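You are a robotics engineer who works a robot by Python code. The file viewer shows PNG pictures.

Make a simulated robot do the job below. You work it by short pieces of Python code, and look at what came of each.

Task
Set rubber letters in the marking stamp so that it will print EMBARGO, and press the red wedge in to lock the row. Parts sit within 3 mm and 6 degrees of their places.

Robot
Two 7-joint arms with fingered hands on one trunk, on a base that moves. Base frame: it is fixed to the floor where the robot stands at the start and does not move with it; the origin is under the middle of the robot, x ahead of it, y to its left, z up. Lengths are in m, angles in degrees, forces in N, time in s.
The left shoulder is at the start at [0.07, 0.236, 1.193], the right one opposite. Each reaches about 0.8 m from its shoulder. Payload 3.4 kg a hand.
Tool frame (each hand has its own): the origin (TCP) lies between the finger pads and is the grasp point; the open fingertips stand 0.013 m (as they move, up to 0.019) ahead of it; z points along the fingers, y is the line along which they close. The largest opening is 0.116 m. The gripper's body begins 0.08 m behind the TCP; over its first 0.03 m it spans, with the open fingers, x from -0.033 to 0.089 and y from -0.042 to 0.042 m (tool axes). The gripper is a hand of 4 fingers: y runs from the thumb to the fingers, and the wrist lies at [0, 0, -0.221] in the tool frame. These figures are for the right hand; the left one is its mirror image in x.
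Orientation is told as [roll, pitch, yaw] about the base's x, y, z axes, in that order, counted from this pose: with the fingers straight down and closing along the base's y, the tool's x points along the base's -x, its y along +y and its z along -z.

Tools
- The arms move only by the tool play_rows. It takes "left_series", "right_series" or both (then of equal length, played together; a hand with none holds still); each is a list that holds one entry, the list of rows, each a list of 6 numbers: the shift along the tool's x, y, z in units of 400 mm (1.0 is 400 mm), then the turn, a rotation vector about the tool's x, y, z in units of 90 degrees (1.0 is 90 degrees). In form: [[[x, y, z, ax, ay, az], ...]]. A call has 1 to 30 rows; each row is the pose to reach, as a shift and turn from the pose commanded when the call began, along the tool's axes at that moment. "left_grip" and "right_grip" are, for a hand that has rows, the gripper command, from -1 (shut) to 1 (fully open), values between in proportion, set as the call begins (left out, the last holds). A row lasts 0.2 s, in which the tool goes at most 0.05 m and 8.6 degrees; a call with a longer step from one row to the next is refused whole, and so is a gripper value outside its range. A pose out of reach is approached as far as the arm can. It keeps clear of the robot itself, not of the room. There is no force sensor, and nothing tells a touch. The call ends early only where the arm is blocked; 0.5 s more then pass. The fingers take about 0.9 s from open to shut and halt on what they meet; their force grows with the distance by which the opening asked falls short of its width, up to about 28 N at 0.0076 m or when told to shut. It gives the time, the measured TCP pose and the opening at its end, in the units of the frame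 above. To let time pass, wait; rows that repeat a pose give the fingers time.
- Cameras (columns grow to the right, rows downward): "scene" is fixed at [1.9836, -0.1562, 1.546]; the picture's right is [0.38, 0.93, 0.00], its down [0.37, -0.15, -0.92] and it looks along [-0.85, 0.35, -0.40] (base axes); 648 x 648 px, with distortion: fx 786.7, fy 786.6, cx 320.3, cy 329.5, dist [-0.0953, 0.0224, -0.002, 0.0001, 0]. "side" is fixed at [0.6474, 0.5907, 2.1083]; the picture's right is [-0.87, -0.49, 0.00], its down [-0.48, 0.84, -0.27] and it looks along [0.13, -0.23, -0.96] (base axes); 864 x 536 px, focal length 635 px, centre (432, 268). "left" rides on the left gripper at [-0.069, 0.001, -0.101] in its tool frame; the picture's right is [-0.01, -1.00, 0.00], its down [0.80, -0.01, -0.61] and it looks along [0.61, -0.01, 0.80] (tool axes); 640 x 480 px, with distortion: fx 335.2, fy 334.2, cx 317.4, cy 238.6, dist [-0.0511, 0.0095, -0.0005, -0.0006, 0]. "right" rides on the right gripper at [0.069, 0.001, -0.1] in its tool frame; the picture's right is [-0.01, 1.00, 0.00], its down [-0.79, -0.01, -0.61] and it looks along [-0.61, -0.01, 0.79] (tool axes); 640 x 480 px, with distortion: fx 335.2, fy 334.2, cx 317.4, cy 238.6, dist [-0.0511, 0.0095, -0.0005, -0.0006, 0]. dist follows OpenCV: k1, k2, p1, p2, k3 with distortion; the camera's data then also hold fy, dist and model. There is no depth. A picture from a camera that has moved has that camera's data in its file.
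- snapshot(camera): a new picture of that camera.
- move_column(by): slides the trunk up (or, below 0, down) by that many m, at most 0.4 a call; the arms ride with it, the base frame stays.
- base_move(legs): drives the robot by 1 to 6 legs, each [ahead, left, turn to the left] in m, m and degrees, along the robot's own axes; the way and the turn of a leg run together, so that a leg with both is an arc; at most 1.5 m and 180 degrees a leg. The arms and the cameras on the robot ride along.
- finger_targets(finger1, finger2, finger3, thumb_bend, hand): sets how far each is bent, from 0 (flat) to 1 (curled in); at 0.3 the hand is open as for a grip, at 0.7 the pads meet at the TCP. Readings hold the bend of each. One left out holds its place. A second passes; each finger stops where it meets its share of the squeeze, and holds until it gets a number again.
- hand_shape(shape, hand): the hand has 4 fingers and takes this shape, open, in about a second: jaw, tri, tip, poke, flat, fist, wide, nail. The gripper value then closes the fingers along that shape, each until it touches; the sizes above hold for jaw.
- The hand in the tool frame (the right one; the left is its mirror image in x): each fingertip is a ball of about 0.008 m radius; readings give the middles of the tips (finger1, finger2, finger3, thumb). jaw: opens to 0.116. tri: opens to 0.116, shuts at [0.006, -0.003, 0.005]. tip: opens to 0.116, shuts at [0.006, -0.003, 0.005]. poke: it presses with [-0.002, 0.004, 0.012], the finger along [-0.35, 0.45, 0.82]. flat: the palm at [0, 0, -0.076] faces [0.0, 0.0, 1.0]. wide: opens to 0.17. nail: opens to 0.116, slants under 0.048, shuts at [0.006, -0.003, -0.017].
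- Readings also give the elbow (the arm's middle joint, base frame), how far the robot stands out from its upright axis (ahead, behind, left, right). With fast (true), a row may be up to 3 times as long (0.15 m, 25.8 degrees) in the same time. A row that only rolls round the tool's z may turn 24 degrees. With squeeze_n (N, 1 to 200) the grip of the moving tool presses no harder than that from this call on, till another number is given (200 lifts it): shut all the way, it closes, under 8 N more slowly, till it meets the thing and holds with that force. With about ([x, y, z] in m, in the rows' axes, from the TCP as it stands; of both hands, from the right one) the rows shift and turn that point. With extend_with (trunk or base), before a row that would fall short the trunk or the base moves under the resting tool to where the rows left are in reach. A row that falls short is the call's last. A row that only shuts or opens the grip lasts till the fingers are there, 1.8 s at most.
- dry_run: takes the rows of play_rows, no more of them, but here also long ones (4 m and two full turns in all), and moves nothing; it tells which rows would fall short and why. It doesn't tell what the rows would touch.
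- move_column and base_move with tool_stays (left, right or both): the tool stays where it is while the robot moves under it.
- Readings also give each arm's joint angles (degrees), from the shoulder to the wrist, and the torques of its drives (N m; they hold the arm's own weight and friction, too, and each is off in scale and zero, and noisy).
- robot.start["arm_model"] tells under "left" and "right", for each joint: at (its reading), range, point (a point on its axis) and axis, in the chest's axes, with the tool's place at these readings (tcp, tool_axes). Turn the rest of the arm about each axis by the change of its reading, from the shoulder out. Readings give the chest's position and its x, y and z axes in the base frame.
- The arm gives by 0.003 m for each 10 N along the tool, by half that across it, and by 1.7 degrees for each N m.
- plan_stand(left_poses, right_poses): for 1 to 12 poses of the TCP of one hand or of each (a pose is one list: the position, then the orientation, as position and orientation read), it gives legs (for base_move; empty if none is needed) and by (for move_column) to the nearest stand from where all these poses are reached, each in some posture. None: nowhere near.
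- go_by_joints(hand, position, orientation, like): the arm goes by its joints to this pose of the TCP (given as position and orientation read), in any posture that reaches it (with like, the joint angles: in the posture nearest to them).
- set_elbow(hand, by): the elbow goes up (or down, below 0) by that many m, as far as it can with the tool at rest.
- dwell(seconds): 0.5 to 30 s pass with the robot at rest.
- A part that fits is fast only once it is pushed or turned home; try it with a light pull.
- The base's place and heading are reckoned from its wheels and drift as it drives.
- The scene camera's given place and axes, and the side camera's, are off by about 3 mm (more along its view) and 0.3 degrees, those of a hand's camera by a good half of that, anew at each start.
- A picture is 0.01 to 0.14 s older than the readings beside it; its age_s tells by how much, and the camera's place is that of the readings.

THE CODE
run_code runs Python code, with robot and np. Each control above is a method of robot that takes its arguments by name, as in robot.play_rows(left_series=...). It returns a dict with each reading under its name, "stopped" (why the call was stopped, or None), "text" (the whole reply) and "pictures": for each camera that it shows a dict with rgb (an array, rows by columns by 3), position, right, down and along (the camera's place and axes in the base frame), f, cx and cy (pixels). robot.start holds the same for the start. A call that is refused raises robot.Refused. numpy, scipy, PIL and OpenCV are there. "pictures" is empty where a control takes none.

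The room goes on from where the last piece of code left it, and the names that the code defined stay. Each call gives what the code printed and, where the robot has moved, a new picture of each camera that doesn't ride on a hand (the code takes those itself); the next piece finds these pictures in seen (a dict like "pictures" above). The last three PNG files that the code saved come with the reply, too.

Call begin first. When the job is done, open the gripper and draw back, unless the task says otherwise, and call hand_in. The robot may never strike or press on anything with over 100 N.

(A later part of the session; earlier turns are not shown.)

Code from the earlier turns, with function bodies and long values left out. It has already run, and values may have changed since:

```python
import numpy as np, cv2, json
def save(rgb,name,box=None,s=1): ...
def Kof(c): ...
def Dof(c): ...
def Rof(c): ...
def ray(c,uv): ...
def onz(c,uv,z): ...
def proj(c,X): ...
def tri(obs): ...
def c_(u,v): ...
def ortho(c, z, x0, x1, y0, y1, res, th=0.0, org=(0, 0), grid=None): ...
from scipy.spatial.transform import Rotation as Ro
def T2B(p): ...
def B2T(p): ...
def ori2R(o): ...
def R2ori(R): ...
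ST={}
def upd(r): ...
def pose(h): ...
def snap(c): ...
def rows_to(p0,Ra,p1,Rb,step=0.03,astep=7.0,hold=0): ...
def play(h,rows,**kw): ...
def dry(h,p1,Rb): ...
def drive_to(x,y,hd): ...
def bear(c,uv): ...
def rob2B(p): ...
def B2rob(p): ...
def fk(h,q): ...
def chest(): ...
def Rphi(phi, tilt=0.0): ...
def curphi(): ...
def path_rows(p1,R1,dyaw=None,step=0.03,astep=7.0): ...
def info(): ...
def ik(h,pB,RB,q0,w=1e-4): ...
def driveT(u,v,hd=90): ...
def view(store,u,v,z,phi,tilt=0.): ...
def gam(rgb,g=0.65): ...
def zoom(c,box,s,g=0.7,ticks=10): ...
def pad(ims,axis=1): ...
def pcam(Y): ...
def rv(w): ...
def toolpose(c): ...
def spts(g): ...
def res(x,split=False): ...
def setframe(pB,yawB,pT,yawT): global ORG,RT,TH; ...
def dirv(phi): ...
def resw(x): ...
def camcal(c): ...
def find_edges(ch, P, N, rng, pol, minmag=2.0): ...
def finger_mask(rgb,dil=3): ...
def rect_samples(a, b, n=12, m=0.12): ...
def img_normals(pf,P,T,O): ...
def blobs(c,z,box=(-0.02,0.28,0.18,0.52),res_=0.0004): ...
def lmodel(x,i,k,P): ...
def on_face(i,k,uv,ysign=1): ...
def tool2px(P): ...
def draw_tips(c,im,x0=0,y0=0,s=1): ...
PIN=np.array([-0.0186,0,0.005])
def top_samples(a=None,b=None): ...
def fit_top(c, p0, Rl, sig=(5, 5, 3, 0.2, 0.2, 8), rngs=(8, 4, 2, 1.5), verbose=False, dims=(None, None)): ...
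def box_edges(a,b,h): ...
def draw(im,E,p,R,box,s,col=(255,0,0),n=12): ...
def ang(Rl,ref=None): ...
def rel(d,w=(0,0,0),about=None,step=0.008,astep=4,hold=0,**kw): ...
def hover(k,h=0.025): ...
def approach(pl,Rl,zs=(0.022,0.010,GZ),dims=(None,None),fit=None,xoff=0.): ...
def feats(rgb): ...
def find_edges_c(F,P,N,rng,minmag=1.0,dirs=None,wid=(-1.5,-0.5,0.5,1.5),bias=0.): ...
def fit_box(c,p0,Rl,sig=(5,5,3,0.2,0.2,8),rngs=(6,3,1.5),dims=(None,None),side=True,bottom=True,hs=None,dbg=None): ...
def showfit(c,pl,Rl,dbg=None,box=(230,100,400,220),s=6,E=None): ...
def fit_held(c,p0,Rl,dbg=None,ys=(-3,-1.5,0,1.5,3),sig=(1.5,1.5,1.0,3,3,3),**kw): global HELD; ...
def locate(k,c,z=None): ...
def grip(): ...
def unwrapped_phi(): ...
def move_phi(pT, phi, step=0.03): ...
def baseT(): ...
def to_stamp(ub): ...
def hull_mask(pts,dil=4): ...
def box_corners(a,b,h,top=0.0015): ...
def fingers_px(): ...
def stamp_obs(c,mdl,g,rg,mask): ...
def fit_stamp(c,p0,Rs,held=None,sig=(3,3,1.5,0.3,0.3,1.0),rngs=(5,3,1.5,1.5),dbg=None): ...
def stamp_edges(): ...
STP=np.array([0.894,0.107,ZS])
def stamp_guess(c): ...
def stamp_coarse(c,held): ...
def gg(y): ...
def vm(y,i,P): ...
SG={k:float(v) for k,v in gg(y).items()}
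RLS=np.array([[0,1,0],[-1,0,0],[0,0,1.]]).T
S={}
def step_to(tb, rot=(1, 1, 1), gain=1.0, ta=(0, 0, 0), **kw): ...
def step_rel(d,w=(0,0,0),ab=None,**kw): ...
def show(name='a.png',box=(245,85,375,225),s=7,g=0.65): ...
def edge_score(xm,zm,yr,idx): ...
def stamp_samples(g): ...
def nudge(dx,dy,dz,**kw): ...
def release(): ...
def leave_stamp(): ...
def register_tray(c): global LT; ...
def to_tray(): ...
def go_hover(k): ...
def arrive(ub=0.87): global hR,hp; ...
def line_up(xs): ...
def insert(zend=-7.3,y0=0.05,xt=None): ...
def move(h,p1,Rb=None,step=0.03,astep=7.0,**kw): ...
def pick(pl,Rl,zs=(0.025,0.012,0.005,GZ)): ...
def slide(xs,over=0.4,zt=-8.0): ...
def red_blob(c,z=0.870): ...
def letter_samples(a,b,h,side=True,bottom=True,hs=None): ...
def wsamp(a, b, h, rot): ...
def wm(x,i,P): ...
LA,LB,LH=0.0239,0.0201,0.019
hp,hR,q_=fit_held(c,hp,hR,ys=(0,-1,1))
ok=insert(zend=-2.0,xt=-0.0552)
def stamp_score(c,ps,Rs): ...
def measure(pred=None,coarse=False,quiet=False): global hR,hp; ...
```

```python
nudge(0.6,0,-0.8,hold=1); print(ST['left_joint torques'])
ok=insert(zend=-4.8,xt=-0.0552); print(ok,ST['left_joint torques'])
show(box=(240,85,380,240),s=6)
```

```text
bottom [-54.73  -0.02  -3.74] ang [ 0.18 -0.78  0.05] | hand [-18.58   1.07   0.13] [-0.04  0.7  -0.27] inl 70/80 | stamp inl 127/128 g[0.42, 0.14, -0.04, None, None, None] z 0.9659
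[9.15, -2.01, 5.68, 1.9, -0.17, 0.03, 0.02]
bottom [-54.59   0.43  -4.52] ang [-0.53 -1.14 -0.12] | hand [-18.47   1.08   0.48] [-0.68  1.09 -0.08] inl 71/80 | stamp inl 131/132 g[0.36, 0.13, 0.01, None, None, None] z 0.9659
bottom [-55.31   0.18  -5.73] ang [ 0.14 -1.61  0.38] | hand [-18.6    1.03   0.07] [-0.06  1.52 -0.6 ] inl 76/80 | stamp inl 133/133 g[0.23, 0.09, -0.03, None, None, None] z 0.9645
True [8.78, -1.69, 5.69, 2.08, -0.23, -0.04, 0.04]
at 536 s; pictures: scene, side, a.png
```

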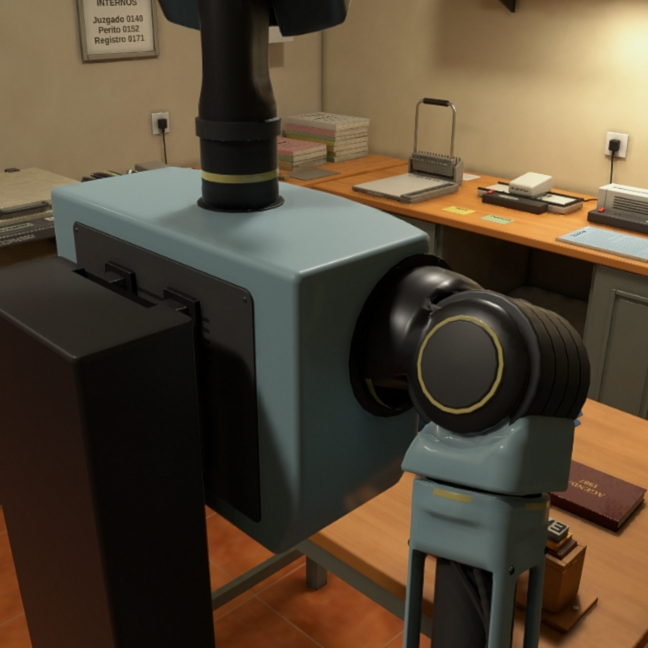

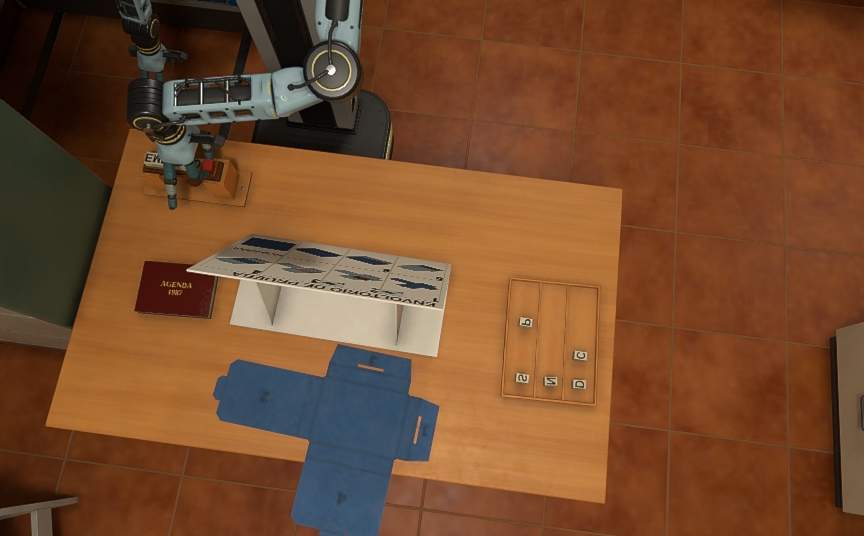

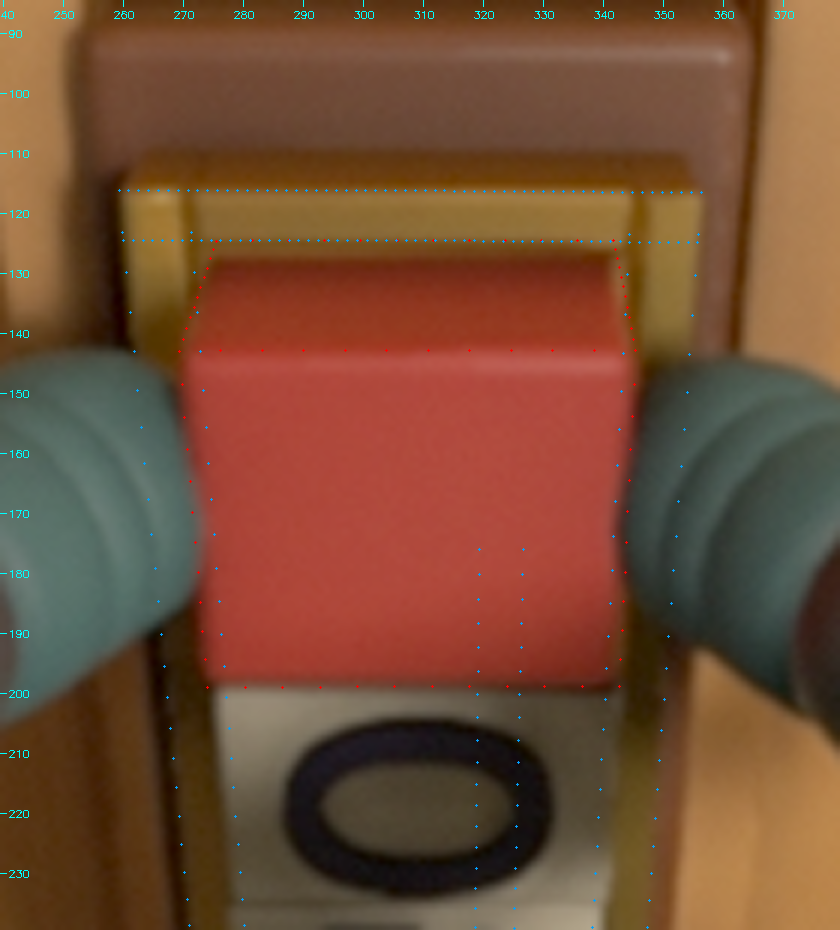

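```python
release(); measure(); measure()
W0=S['bot'].copy(); cW0=S['c']
show(box=(240,85,380,350),s=4)
```

```text
open 0.033
bottom [-54.35   0.13 -10.1 ] ang [ 0.37 -1.81  0.48] | hand [-17.27   0.93   3.98] [ 0.15  1.71 -0.69] inl 68/80 | stamp inl 145/147 g[0.22, 0.07, -0.07, None, None, None] z 0.9642
bottom [-54.27   0.09 -10.31] ang [ 0.25 -1.74  0.38] | hand [-17.19   0.91   4.13] [ 0.02  1.62 -0.57] inl 71/80 | stamp inl 145/147 g[0.22, 0.07, -0.04, None, None, None] z 0.9642
bottom [-54.32   0.1  -10.21] ang [ 0.27 -1.78  0.35] | hand [-17.25   0.92   4.03] [ 0.04  1.67 -0.55] inl 71/80 | stamp inl 145/147 g[0.2, 0.06, -0.07, None, None, None] z 0.9642
at 537 s; pictures: scene, side, a.png
```

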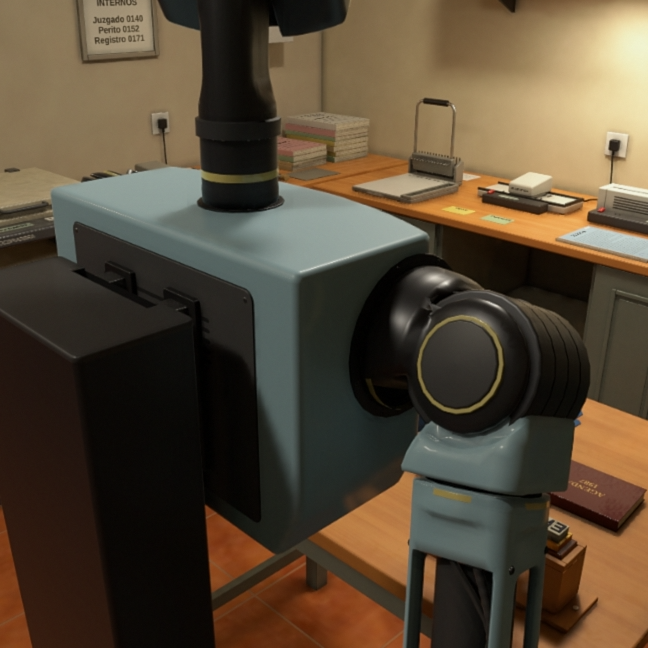

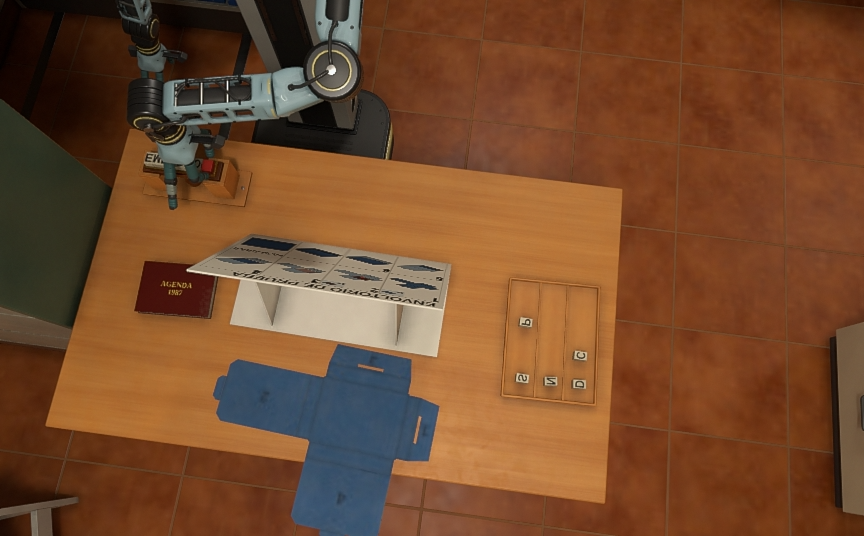

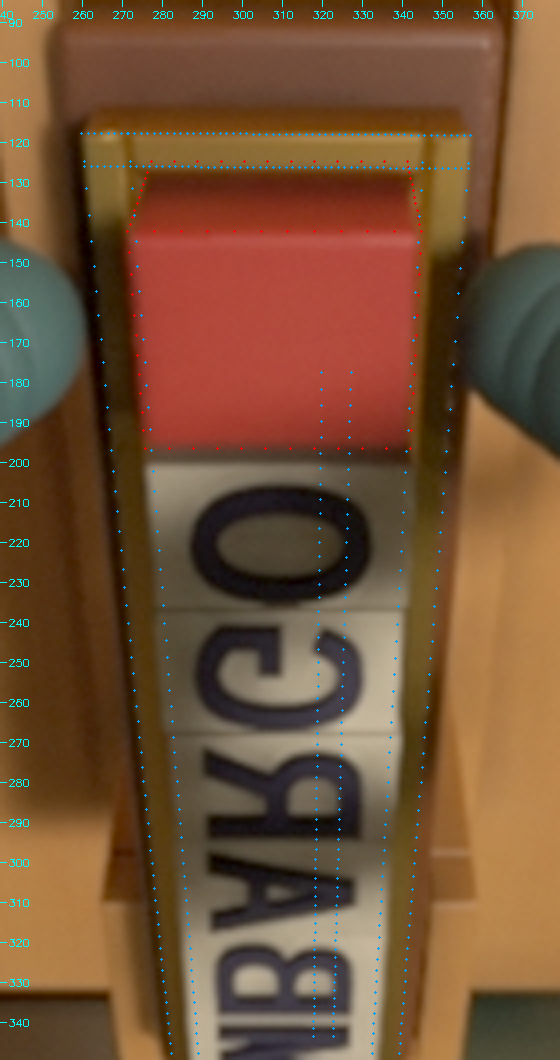

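```python
wtop=S['Rs'].T@(hp-S['ps']); print('wedge top',wtop*1000)
WX=-0.0553
def measure_s(quiet=False):
    c=snap('left'); ps,Rs=S['ps'],S['Rs']; p,R=toolpose(c); yaw=Ro.from_matrix(R@Rs).as_euler('xyz',degrees=True)[2]; Rn=R.T@rv([0,0,yaw])@rv([0,-0.15,0])
    q0=Rs.T@(PIN-ps); ps=PIN-Rn@q0; Rs=Rn
    global hp,hR
    hp=ps+Rs@[WX,0,0.010]; hR=Rs@RLS
    rr=[fit_stamp(c,ps+[dx,dy,dz],Rs,(hp,hR),sig=(2,1.5,2,0.12,0.12,0.6),rngs=(2.5,1.8,1.2)) for dy in (-0.0015,0,0.0015) for dx in (-0.002,-0.001,0,0.001,0.002) for dz in (0,)]
    ps,Rs,q2=max(rr,key=lambda r:stamp_score(c,r[0],r[1])); S.update(ps=ps,Rs=Rs,c=c)
    t=np.array(ST['left_fingertips']); tip=Rs.T@((t[0]+t[3])/2+[0,0,0.008]-ps); S['tip']=tip
    print('tip bottom',np.round(tip*1000,2),'inl',q2['inl'],q2['n'],'z',ST['left_position'][2],'tips',t[0],t[3],'tq',ST['left_joint torques'])
step_rel(np.array([0,0,-0.008]),step=0.003); step_rel(np.array([0,0,-0.008]),step=0.004)
upd(robot.finger_targets(hand='left',finger1=0.70,thumb_bend=0.70)); print(ST['left_bend'],ST['left_grip_width'])
measure_s()
d=np.array([WX,0,0.0135])-S['tip']; step_rel(S['Rs']@d,step=0.002,hold=1); measure_s()
show(box=(240,85,380,300),s=5)
```

```text
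wedge top [-54.9086   0.0108   8.7801]
[0.63, 0.0, 0.0, 0.7] 0.0114
tip bottom [-56.41  -5.72  16.45] inl 82 84 z 0.9797 tips [-0.0193  0.0183  0.0075] [-0.0184 -0.0088  0.0048] tq [9.21, -2.09, 6.04, 1.97, -0.17, -0.13, 0.04]
tip bottom [-69.72   4.91  24.6 ] inl 92 94 z 0.976 tips [-0.019   0.0096  0.0043] [-0.0184 -0.0088  0.0048] tq [9.21, -2.37, 5.66, 1.75, -0.19, -0.01, -0.01]
at 541 s; pictures: scene, side, a.png
```

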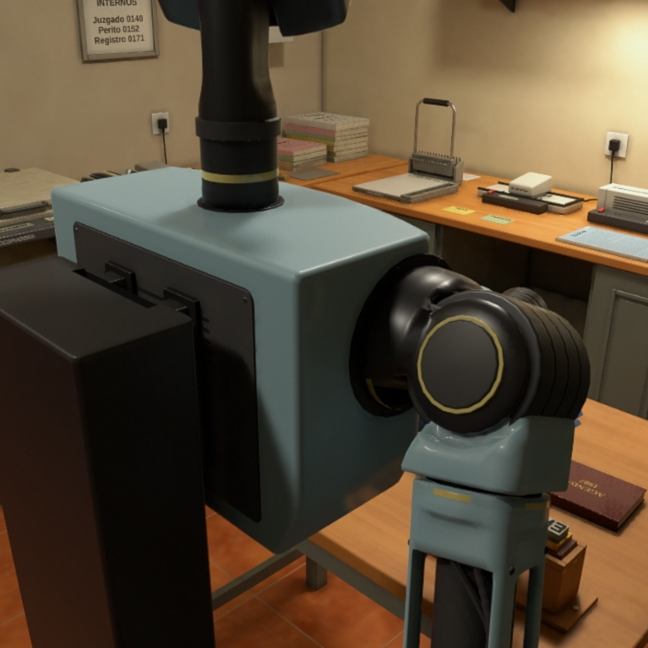

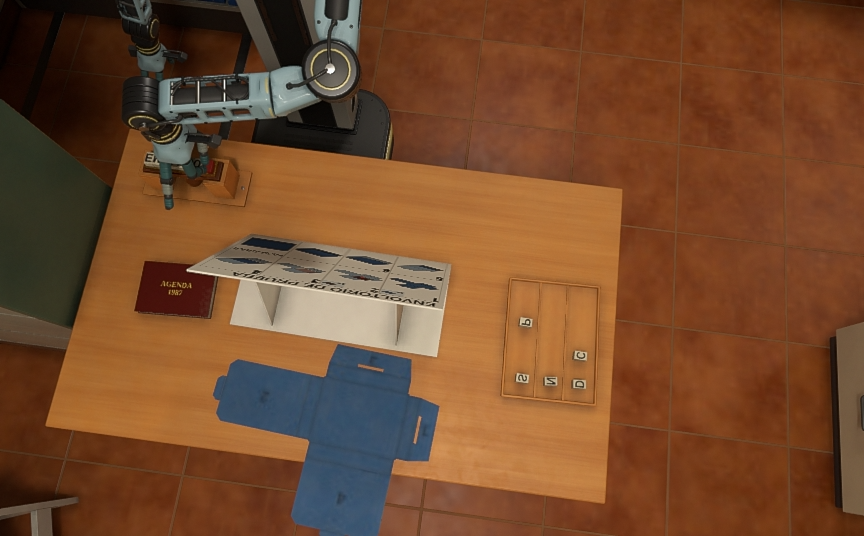

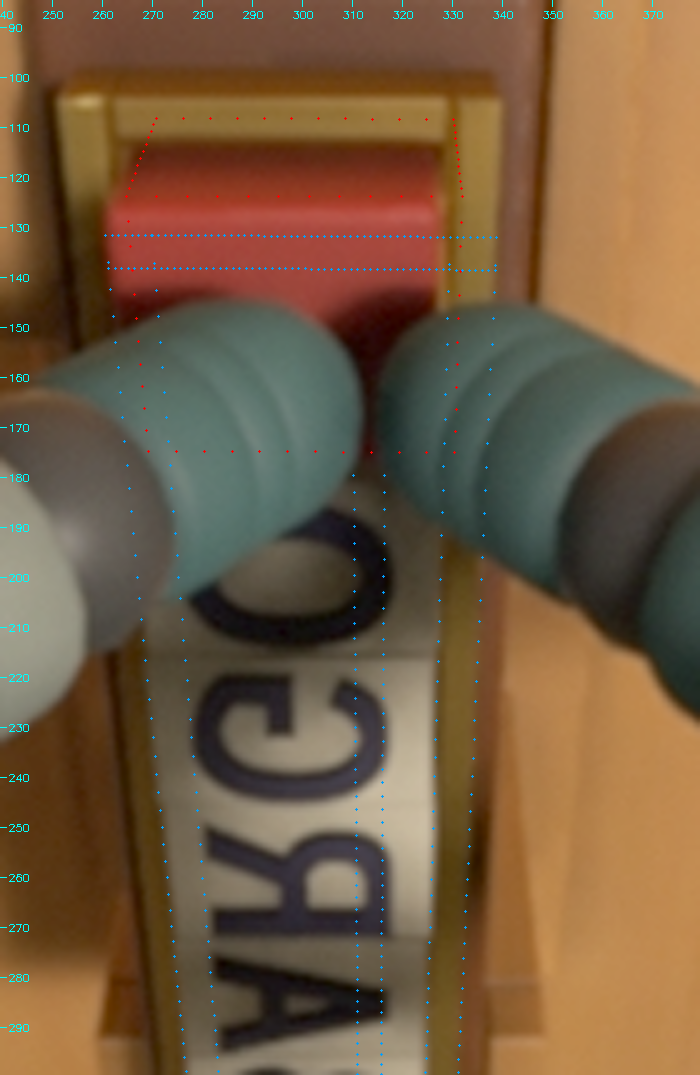

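```python
def measure_s(wide=False):
    global hp,hR
    c=snap('left'); ps,Rs=stamp_guess(c)
    hp=ps+Rs@[WX,0,0.010]; hR=Rs@RLS; Rs=Rs@rv([0,-0.15,0])
    g=(-0.003,-0.0015,0,0.0015,0.003)
    rr=[fit_stamp(c,ps+[dx,dy,0],Rs,(hp,hR),sig=(2,1.5,0.5,0.12,0.12,0.4),rngs=(2.5,1.8,1.2)) for dy in g for dx in g]
    ps,Rs,q2=max(rr,key=lambda r:stamp_score(c,r[0],r[1])); S.update(ps=ps,Rs=Rs,c=c); hp=ps+Rs@[WX,0,0.010]; hR=Rs@RLS
    t=np.array(ST['left_fingertips']); tip=Rs.T@(np.array([-0.0188,(t[0]+t[3])[1]/2,0.013])-ps); S['tip']=tip
    print('tip bottom',np.round(tip*1000,2),'inl',q2['inl'],q2['n'],'z',ST['left_position'][2],'tips',t[0],t[3],'tq',ST['left_joint torques'])
measure_s(); show('b.png',box=(240,85,380,300),s=4)
d=np.array([WX,0,S['tip'][2]+0.0005])-S['tip']; print(d)
assert np.linalg.norm(d)<0.009
step_rel(S['Rs']@d,step=0.002,hold=1); measure_s()
show(box=(240,85,380,300),s=4)
```

```text
tip bottom [-55.54   9.46  13.33] inl 68 69 z 0.976 tips [-0.019   0.0096  0.0043] [-0.0184 -0.0088  0.0048] tq [9.21, -2.37, 5.66, 1.75, -0.19, -0.01, -0.01]
[ 0.0002 -0.0095  0.0005]
Traceback (most recent call last):
  File "code90", line 13, in <module>
    assert np.linalg.norm(d)<0.009
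           ^^^^^^^^^^^^^^^^^^^^^^^
AssertionError
at 541 s; pictures: b.png
```

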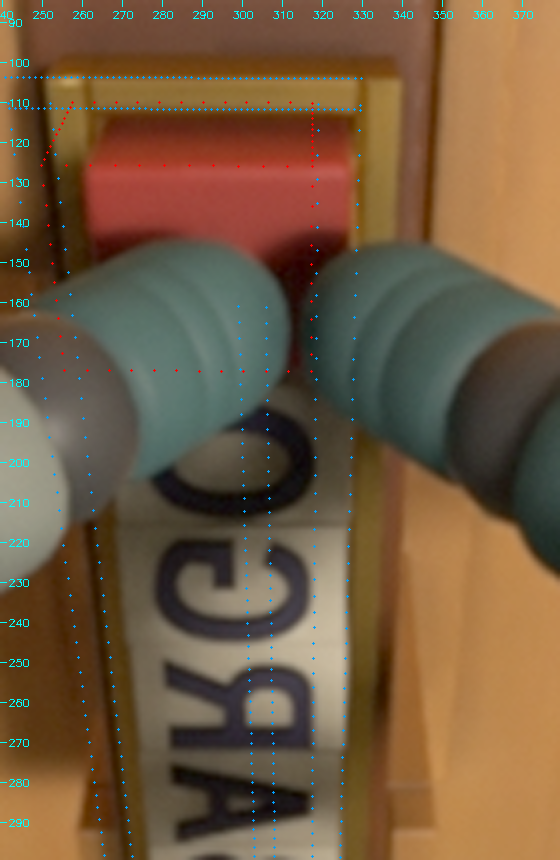

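```python
c=snap('left'); ps,Rs=stamp_guess(c); Rs=Rs@rv([0,-0.15,0]); out=[]
for dy in np.arange(-0.009,0.0061,0.001):
    for dx in (-0.0015,0,0.0015):
        hp=ps+[dx,dy,0]+Rs@[WX,0,0.010]; hR=Rs@RLS
        r=fit_stamp(c,ps+[dx,dy,0],Rs,(hp,hR),sig=(2,1.5,0.5,0.12,0.12,0.6),rngs=(2.5,1.8,1.2)); out.append((stamp_score(c,r[0],r[1]),dx,dy,r))
out.sort(key=lambda o:-o[0])
for o in out[:12:2]: print(round(o[0]),o[1],round(o[2],4),o[3][0]*1000,o[3][2]['inl'])
ps,Rs,_=out[0][3]; S.update(ps=ps,Rs=Rs,c=c); hp=ps+Rs@[WX,0,0.010]; hR=Rs@RLS
p,R=toolpose(c); setframe(p+R@ps,Ro.from_matrix(R@Rs).as_euler('xyz',degrees=True)[2],STP,0)
print(Rs.T@(np.array([-0.0188,0.0004,0.013])-ps)*1000)
show(box=(240,85,380,350),s=4)
```

```text
1215 0 0.001 [36.7284  5.9406 26.3194] 122
1215 0.0015 -0.0 [36.7293  5.9405 26.3209] 122
1191 0.0015 0.002 [36.7416  5.9386 26.3498] 122
1170 0 0.005 [36.7635  9.6484 26.3075] 68
1170 0 0.003 [36.7633  9.6445 26.3073] 68
1170 0.0015 0.004 [36.7504  9.6541 26.2742] 70
frame [ 0.56   -0.0139  0.    ] 17.207606528299518
[-55.5198   5.7319  13.2742]
at 541 s; pictures: a.png
```

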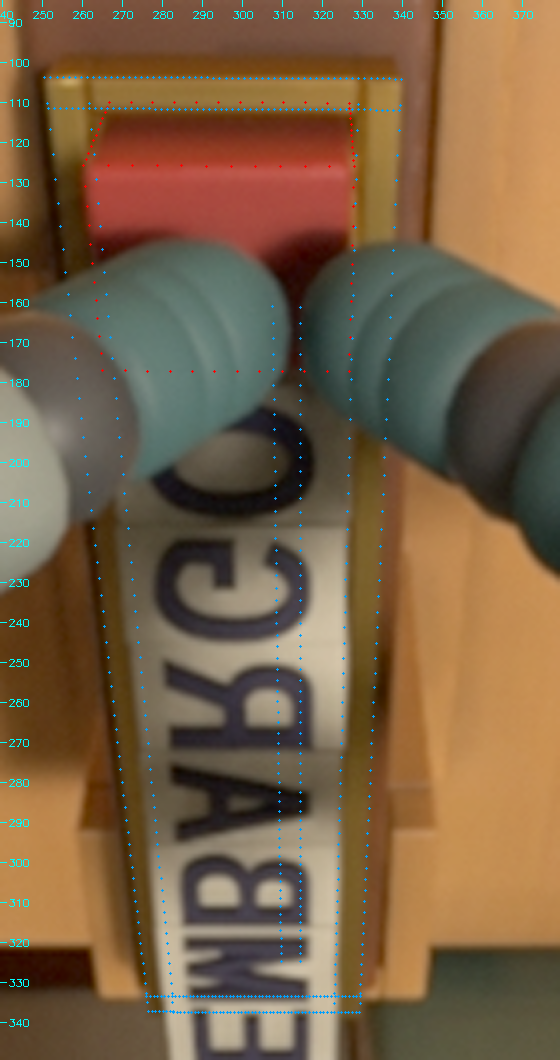

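```python
def stamp_score(c,ps,Rs):
    mask=fingers_px()|hull_mask(tool2px(box_corners(LA,LB,LH)@hR.T+hp),4); P=stamp_samples(SG)[0]
    mdl=lambda Q:tool2px(Q@Rs.T+ps); ok,q,n,mag,G=stamp_obs(c,mdl,SG,1.2,mask); r=((mdl(P)-q)*n).sum(1)
    return float((np.where(G==6,np.minimum(mag,25),np.minimum(mag,5))*ok*(np.abs(r)<0.8)).sum())
step_rel(S['Rs']@np.array([0.0,-0.0057,0.0005]),step=0.002,hold=1)
upd(robot.finger_targets(hand='left',finger1=0.73,thumb_bend=0.73)); upd(robot.dwell(seconds=1.0)); print(ST['left_bend'],ST['left_grip_width'])
measure_s(); show(box=(240,85,380,300),s=4)
```

```text
[0.7, 0.0, 0.0, 0.71] 0.0
tip bottom [-55.12   0.44  13.27] inl 125 125 z 0.9781 tips [-0.0192  0.0072  0.0045] [-0.0192 -0.006   0.004 ] tq [9.42, -2.19, 5.86, 1.89, -0.17, -0.08, 0.03]
at 545 s; pictures: scene, side, a.png
```

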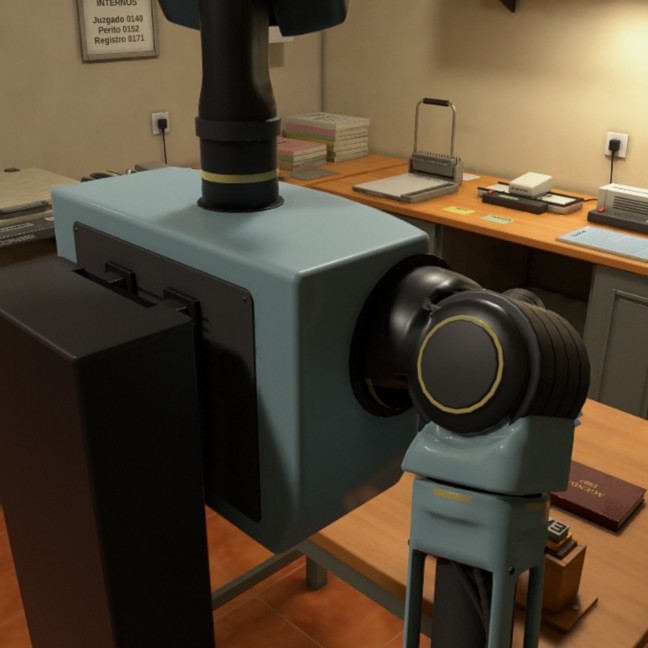

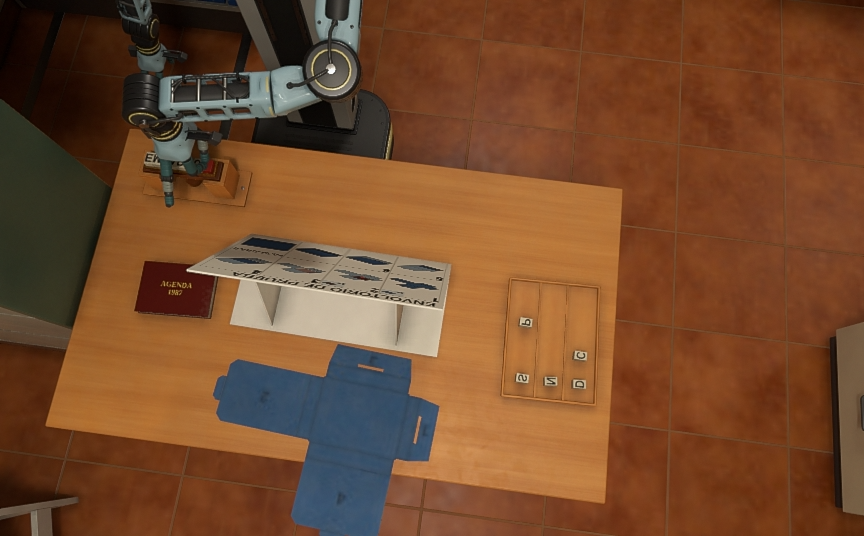

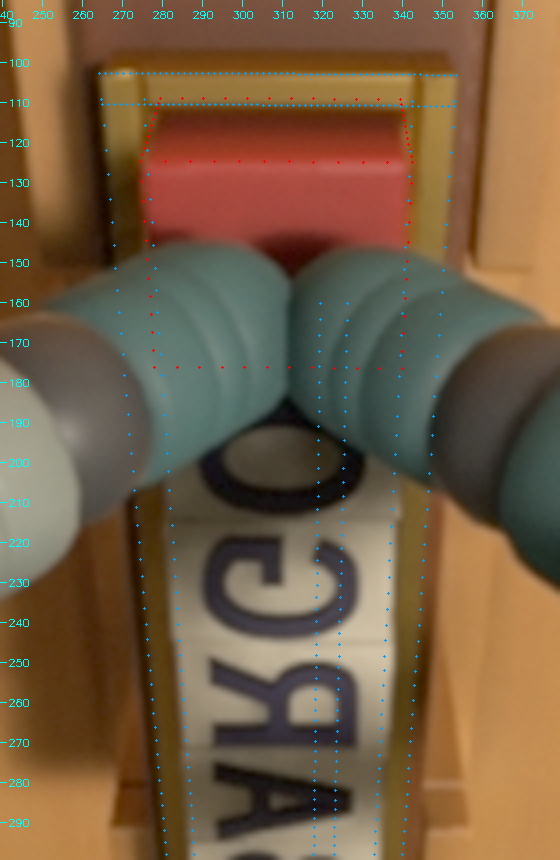

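```python
def jac():
    q=np.array(ST['left_joint angles'],float); p0,R0_,_=fk('left',q); t0=p0+R0_@[-0.019,0,0.012]; J=[]
    for i in range(7):
        q2=q.copy(); q2[i]+=0.01; p,R,_=fk('left',q2); J.append((p+R@[-0.019,0,0.012]-t0)/np.radians(0.01))
    return np.array(J)
tq0=np.array(ST['left_joint torques']); z0=S['tip'][2]; cmd=0; ims=[]
def force():
    J=jac(); d=np.array(ST['left_joint torques'])-tq0; return -np.linalg.lstsq(J,d,rcond=None)[0], -(J[:,2]@d)/(J[:,2]@J[:,2])
for i in range(9):
    rel([0,0,0.002],step=0.001,hold=1); cmd+=2; measure_s(); F,Fz=force()
    print('   cmd',cmd,'moved %.2f'%((z0-S['tip'][2])*1000),'F',np.round(F,1),'Fz %.1f'%Fz,ST['left_bend'],ST['stopped'])
    ims.append(zoom(S['c'],(250,90,370,240),3))
    if Fz>27 or ST['stopped'] or cmd-(z0-S['tip'][2])*1000>9.5: break
save(pad(ims[-4:]),'a.png')
```

```text
tip bottom [-55.35   0.54  11.2 ] inl 128 128 z 0.975 tips [-0.0192  0.0072  0.0045] [-0.0192 -0.006   0.004 ] tq [9.46, -2.65, 5.87, 1.9, -0.17, -0.07, 0.04]
   cmd 2 moved 2.07 F [0.  0.6 0. ] Fz -0.3 [0.7, 0.0, 0.0, 0.71] None
tip bottom [-54.68   0.34   9.34] inl 118 118 z 0.9737 tips [-0.0192  0.0072  0.0045] [-0.0192 -0.006   0.004 ] tq [8.76, -2.7, 5.69, 1.87, -0.24, -0.02, 0.06]
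   cmd 4 moved 3.93 F [0.2 1.1 1.4] Fz 1.0 [0.7, 0.0, 0.0, 0.71] None
tip bottom [-54.46  -0.31   8.2 ] inl 128 128 z 0.9722 tips [-0.0192  0.0074  0.004 ] [-0.0192 -0.006   0.004 ] tq [8.52, -1.25, 4.89, 1.64, -0.22, -0.13, 0.05]
   cmd 6 moved 5.07 F [ 0.2 -1.1  2.5] Fz 3.2 [0.71, 0.0, 0.0, 0.71] None
tip bottom [-54.64  -0.09   7.44] inl 129 129 z 0.9723 tips [-0.0188  0.0075  0.0035] [-0.019  -0.0058  0.0032] tq [7.31, -2.27, 3.5, 1.37, 0.13, -0.21, 0.1]
   cmd 8 moved 5.83 F [1.5 0.1 5.7] Fz 6.4 [0.71, 0.0, 0.0, 0.72] None
tip bottom [-54.7   -0.85   7.13] inl 126 126 z 0.972 tips [-0.0188  0.0075  0.0035] [-0.0199 -0.0044  0.003 ] tq [6.64, -1.83, 2.88, 1.05, 0.15, -0.14, 0.07]
   cmd 10 moved 6.15 F [ 1.4 -0.1  7.9] Fz 8.6 [0.71, 0.0, 0.0, 0.73] None
tip bottom [-54.74  -1.1    7.05] inl 129 129 z 0.9718 tips [-0.0188  0.0075  0.0035] [-0.0199 -0.0044  0.003 ] tq [5.48, -1.39, 1.17, 0.65, 0.28, -0.01, 0.11]
   cmd 12 moved 6.23 F [ 1.7 -0.4 11.9] Fz 13.0 [0.71, 0.0, 0.0, 0.73] None
tip bottom [-54.75  -0.92   7.16] inl 125 125 z 0.9718 tips [-0.0188  0.0075  0.0035] [-0.0199 -0.0044  0.003 ] tq [3.78, -0.92, -0.57, -0.04, 0.47, 0.04, 0.14]
   cmd 14 moved 6.12 F [ 2.  -0.5 17.1] Fz 18.4 [0.71, 0.0, 0.0, 0.73] None
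tip bottom [-54.62  -1.26   6.68] inl 125 126 z 0.97 tips [-0.0185  0.0086  0.0032] [-0.0199 -0.0044  0.003 ] tq [2.07, -0.9, -1.73, -0.27, 0.63, 0.36, 0.07]
   cmd 16 moved 6.59 F [ 2.5  0.5 21.6] Fz 22.6 [0.71, 0.0, 0.0, 0.73] None
tip bottom [-54.67  -1.08   6.48] inl 123 123 z 0.9698 tips [-0.0194  0.0082  0.0027] [-0.0199 -0.0044  0.003 ] tq [0.83, -0.58, -3.4, -0.88, 0.69, 0.44, 0.09]
   cmd 18 moved 6.79 F [ 2.5  0.5 26.1] Fz 27.2 [0.71, 0.0, 0.0, 0.74] None
at 553 s; pictures: scene, side, a.png
```

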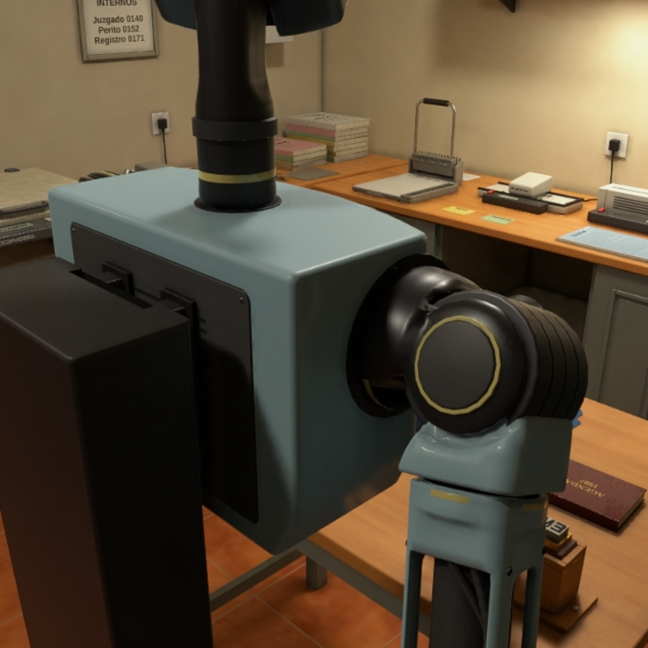

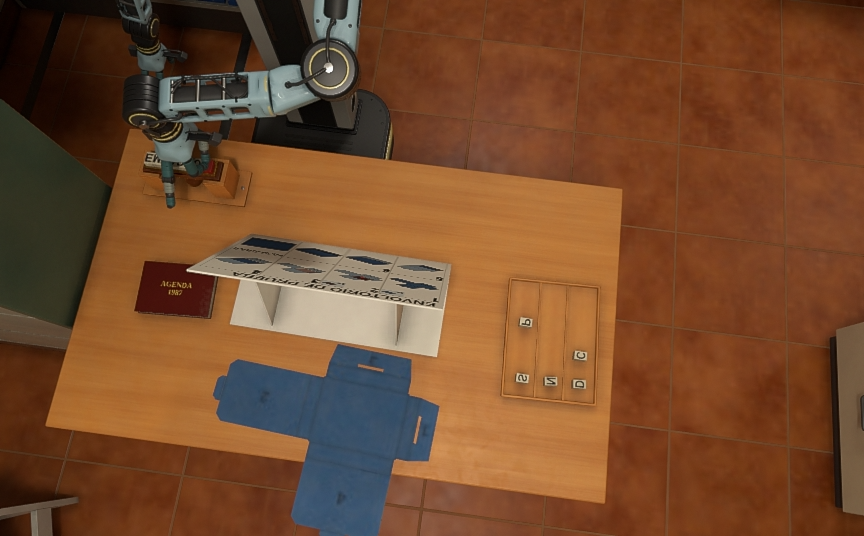

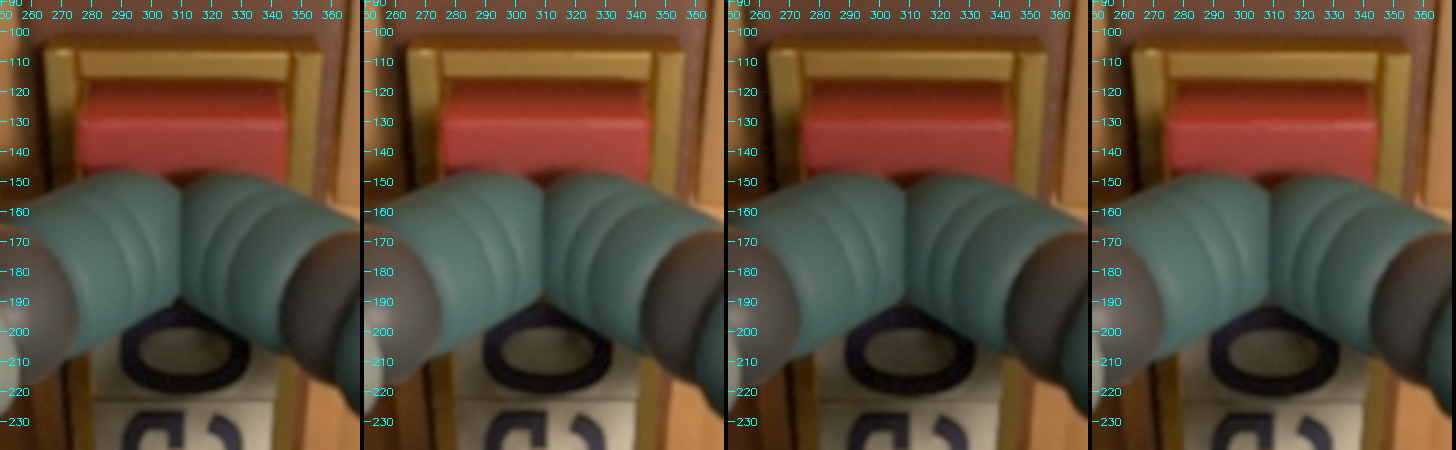

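```python
upd(robot.dwell(seconds=1.0)); print(force())
rel([0,0,-0.020],step=0.002,hold=1); measure_s()
upd(robot.finger_targets(hand='left',finger1=0.59,thumb_bend=0.59)); upd(robot.dwell(seconds=1.0)); print(ST['left_grip_width'])
measure_s()
def wedge_now():
    global hp,hR
    c=S['c']; p,R,q_=fit_box(c,S['ps']+S['Rs']@[WX,0,0.0095],S['Rs']@RLS,sig=(1.5,1.5,1.5,0.3,0.3,1.5),rngs=(4,2.5,1.5),bottom=False,hs=0.008)
    top=S['Rs'].T@(p-S['ps']); print('wedge top',np.round(top*1000,2),np.round(Ro.from_matrix(S['Rs'].T@R@RLS.T).as_rotvec(degrees=True),2),q_['inl'],q_['of']); hp,hR=p,R; return top
wedge_now(); show(box=(240,85,380,350),s=4)
```

```text
(array([ 3.1192, -0.7626, 24.3138]), np.float64(26.356888981369785))
tip bottom [-55.5   -1.52  14.85] inl 123 123 z 0.98 tips [-0.0196  0.0088  0.0038] [-0.0199 -0.0044  0.003 ] tq [9.35, -1.78, 6.19, 1.95, -0.13, -0.21, 0.07]
0.0329
tip bottom [-55.92   0.8   14.98] inl 147 147 z 0.9799 tips [-0.0192  0.0233  0.0049] [-0.0195 -0.0239  0.0038] tq [9.28, -2.08, 5.65, 1.86, -0.2, -0.08, 0.04]
wedge top [-55.49   0.16   9.42] [ 0.16 -1.43  0.48] 61 84
at 559 s; pictures: scene, side, a.png
```

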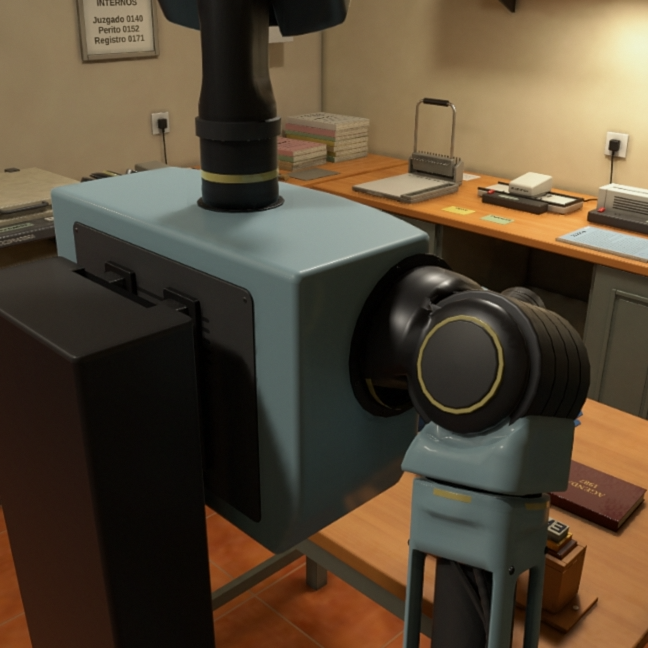

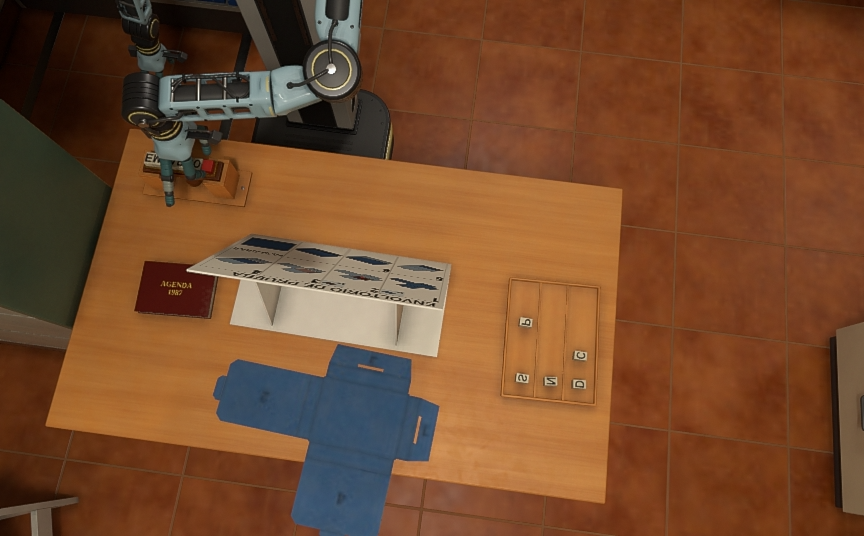

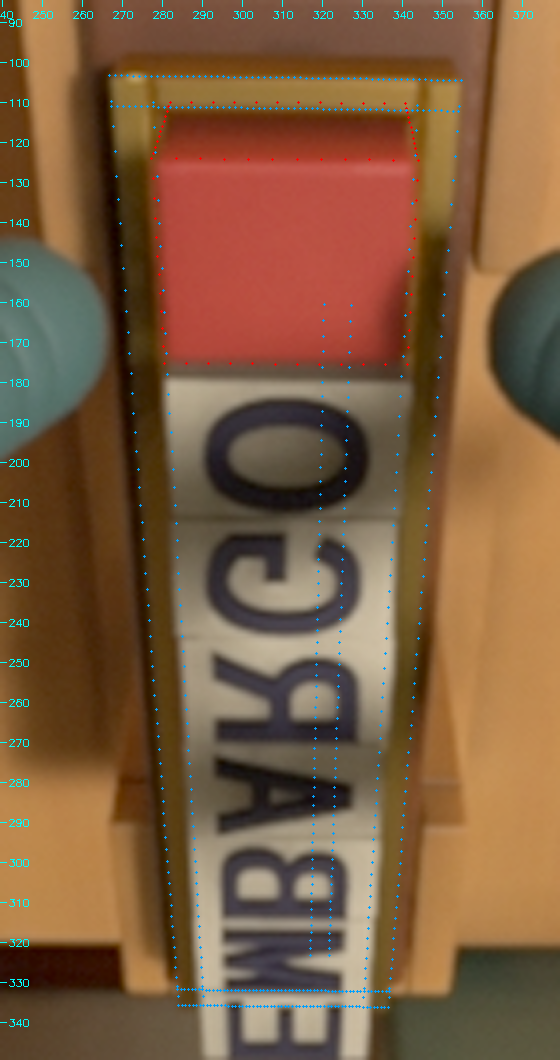

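```python
d=np.array([WX-0.0005,0.0002,0.004])-S['tip']; step_rel(S['Rs']@d,step=0.003,hold=1); measure_s()
d=np.array([WX-0.0005,0.0002,0.0])-S['tip']; step_rel(S['Rs']@d,step=0.002,hold=1,squeeze_n=4); measure_s(); wedge_now()
ims=[zoom(S['c'],(245,75,375,240),3)]
tq0=np.array(ST['left_joint torques'])
upd(robot.finger_targets(hand='left',finger1=0.612,thumb_bend=0.612))
upd(robot.finger_targets(hand='left',finger1=0.64,thumb_bend=0.64)); upd(robot.dwell(seconds=0.5)); print(ST['left_grip_width'],ST['left_bend'])
measure_s(); HELD=True; wedge_now(); HELD=False; print(force(),hp*1000); ims.append(zoom(S['c'],(245,75,375,240),3))
save(pad(ims),'a.png')
```

```text
tip bottom [-54.96   0.5    4.13] inl 137 139 z 0.9688 tips [-0.0192  0.0233  0.0049] [-0.0195 -0.0239  0.0038] tq [9.47, -1.96, 5.79, 1.84, -0.2, -0.05, 0.02]
tip bottom [-56.16  -0.05   0.31] inl 144 147 z 0.9653 tips [-0.0192  0.0233  0.0049] [-0.0195 -0.0239  0.0038] tq [9.52, -2.71, 6.11, 1.81, -0.12, -0.15, -0.01]
wedge top [-55.36   0.15   9.28] [ 0.27 -0.89  0.78] 66 84
0.0226 [0.62, 0.0, 0.0, 0.64]
tip bottom [-55.8   -1.15   1.1 ] inl 125 125 z 0.9649 tips [-0.0191  0.0204  0.0056] [-0.0186 -0.0178  0.0056] tq [8.86, -2.73, 5.38, 1.74, -0.09, -0.06, 0.06]
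wedge top [-55.15   0.1    8.83] [ 0.22 -1.81  0.24] 75 80
(array([0.3191, 0.2797, 1.9356]), np.float64(1.9495838663267582)) [-18.1563   0.0311   5.2705]
at 564 s; pictures: scene, side, a.png
```

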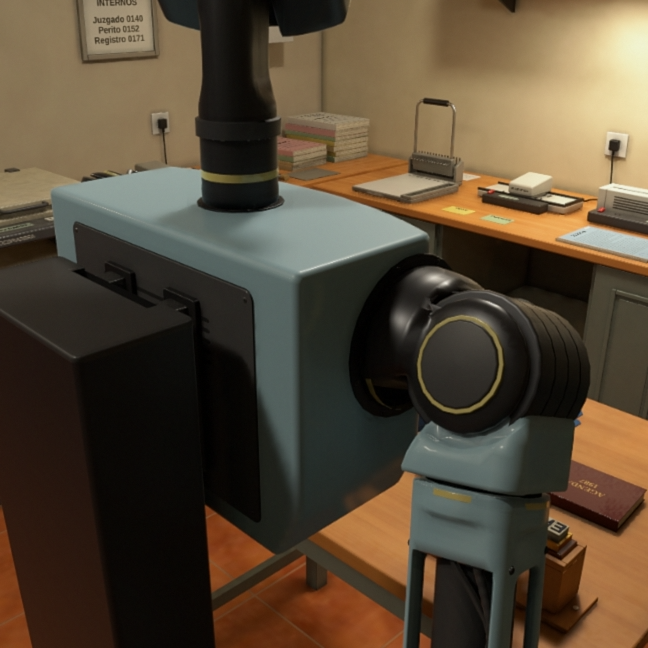

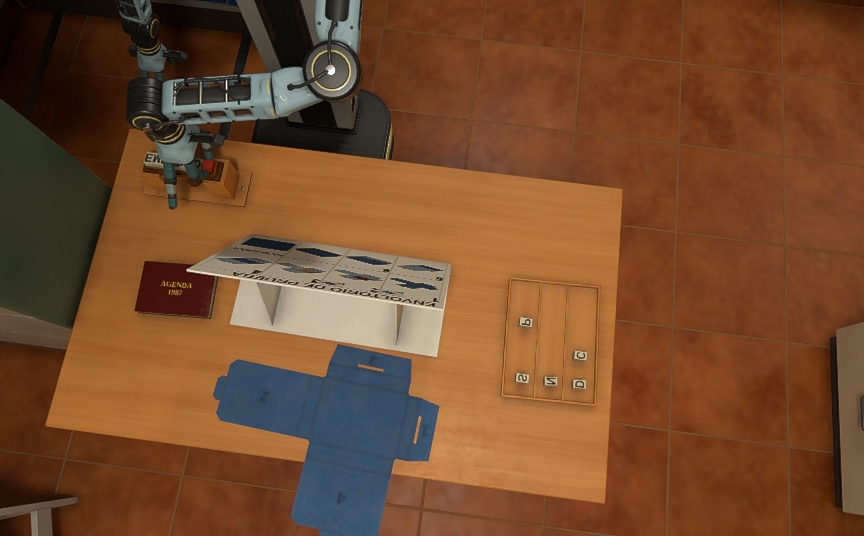

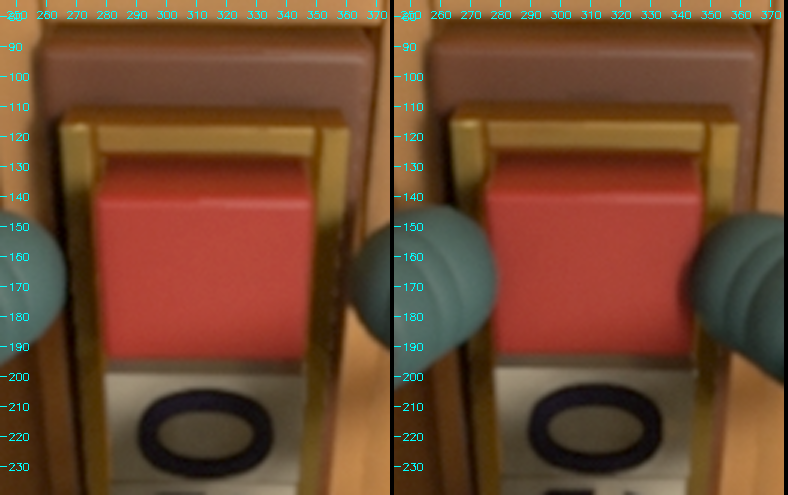

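```python
ims=[ims[-1]]
for i in range(3):
    rel([0,0,-0.001],hold=1); measure_s(); HELD=True; wedge_now(); HELD=False
    print('   Fz %.1f'%force()[1],'in hand',np.round(hp*1000,2),'open',ST['left_grip_width']); ims.append(zoom(S['c'],(245,75,375,240),3))
save(pad(ims),'a.png')
```

```text
tip bottom [-54.59  -1.15   1.1 ] inl 129 131 z 0.9649 tips [-0.0191  0.0204  0.0056] [-0.0186 -0.0178  0.0056] tq [8.6, -2.36, 5.42, 1.82, -0.09, -0.11, 0.05]
wedge top [-53.89   0.11   8.85] [ 0.17 -1.39  0.25] 71 80
   Fz 2.4 in hand [-18.15   0.02   5.25] open 0.0226
tip bottom [-55.76  -0.9    1.58] inl 125 127 z 0.9654 tips [-0.0191  0.0204  0.0056] [-0.0186 -0.0178  0.0056] tq [9.47, -3.03, 6.1, 1.69, -0.17, -0.04, 0.01]
wedge top [-55.38   0.19   9.21] [-0.04 -2.06  0.48] 73 80
   Fz -0.0 in hand [-18.42   0.19   5.37] open 0.0227
tip bottom [-55.53  -1.23   3.25] inl 126 129 z 0.9672 tips [-0.0191  0.0204  0.0056] [-0.0189 -0.0171  0.0042] tq [9.68, -2.21, 5.72, 1.96, -0.17, -0.05, 0.03]
wedge top [-55.01   0.16   8.71] [-0.24 -1.44  0.03] 72 80
   Fz 0.4 in hand [-18.28   0.24   7.54] open 0.0214
at 566 s; pictures: scene, side, a.png
```

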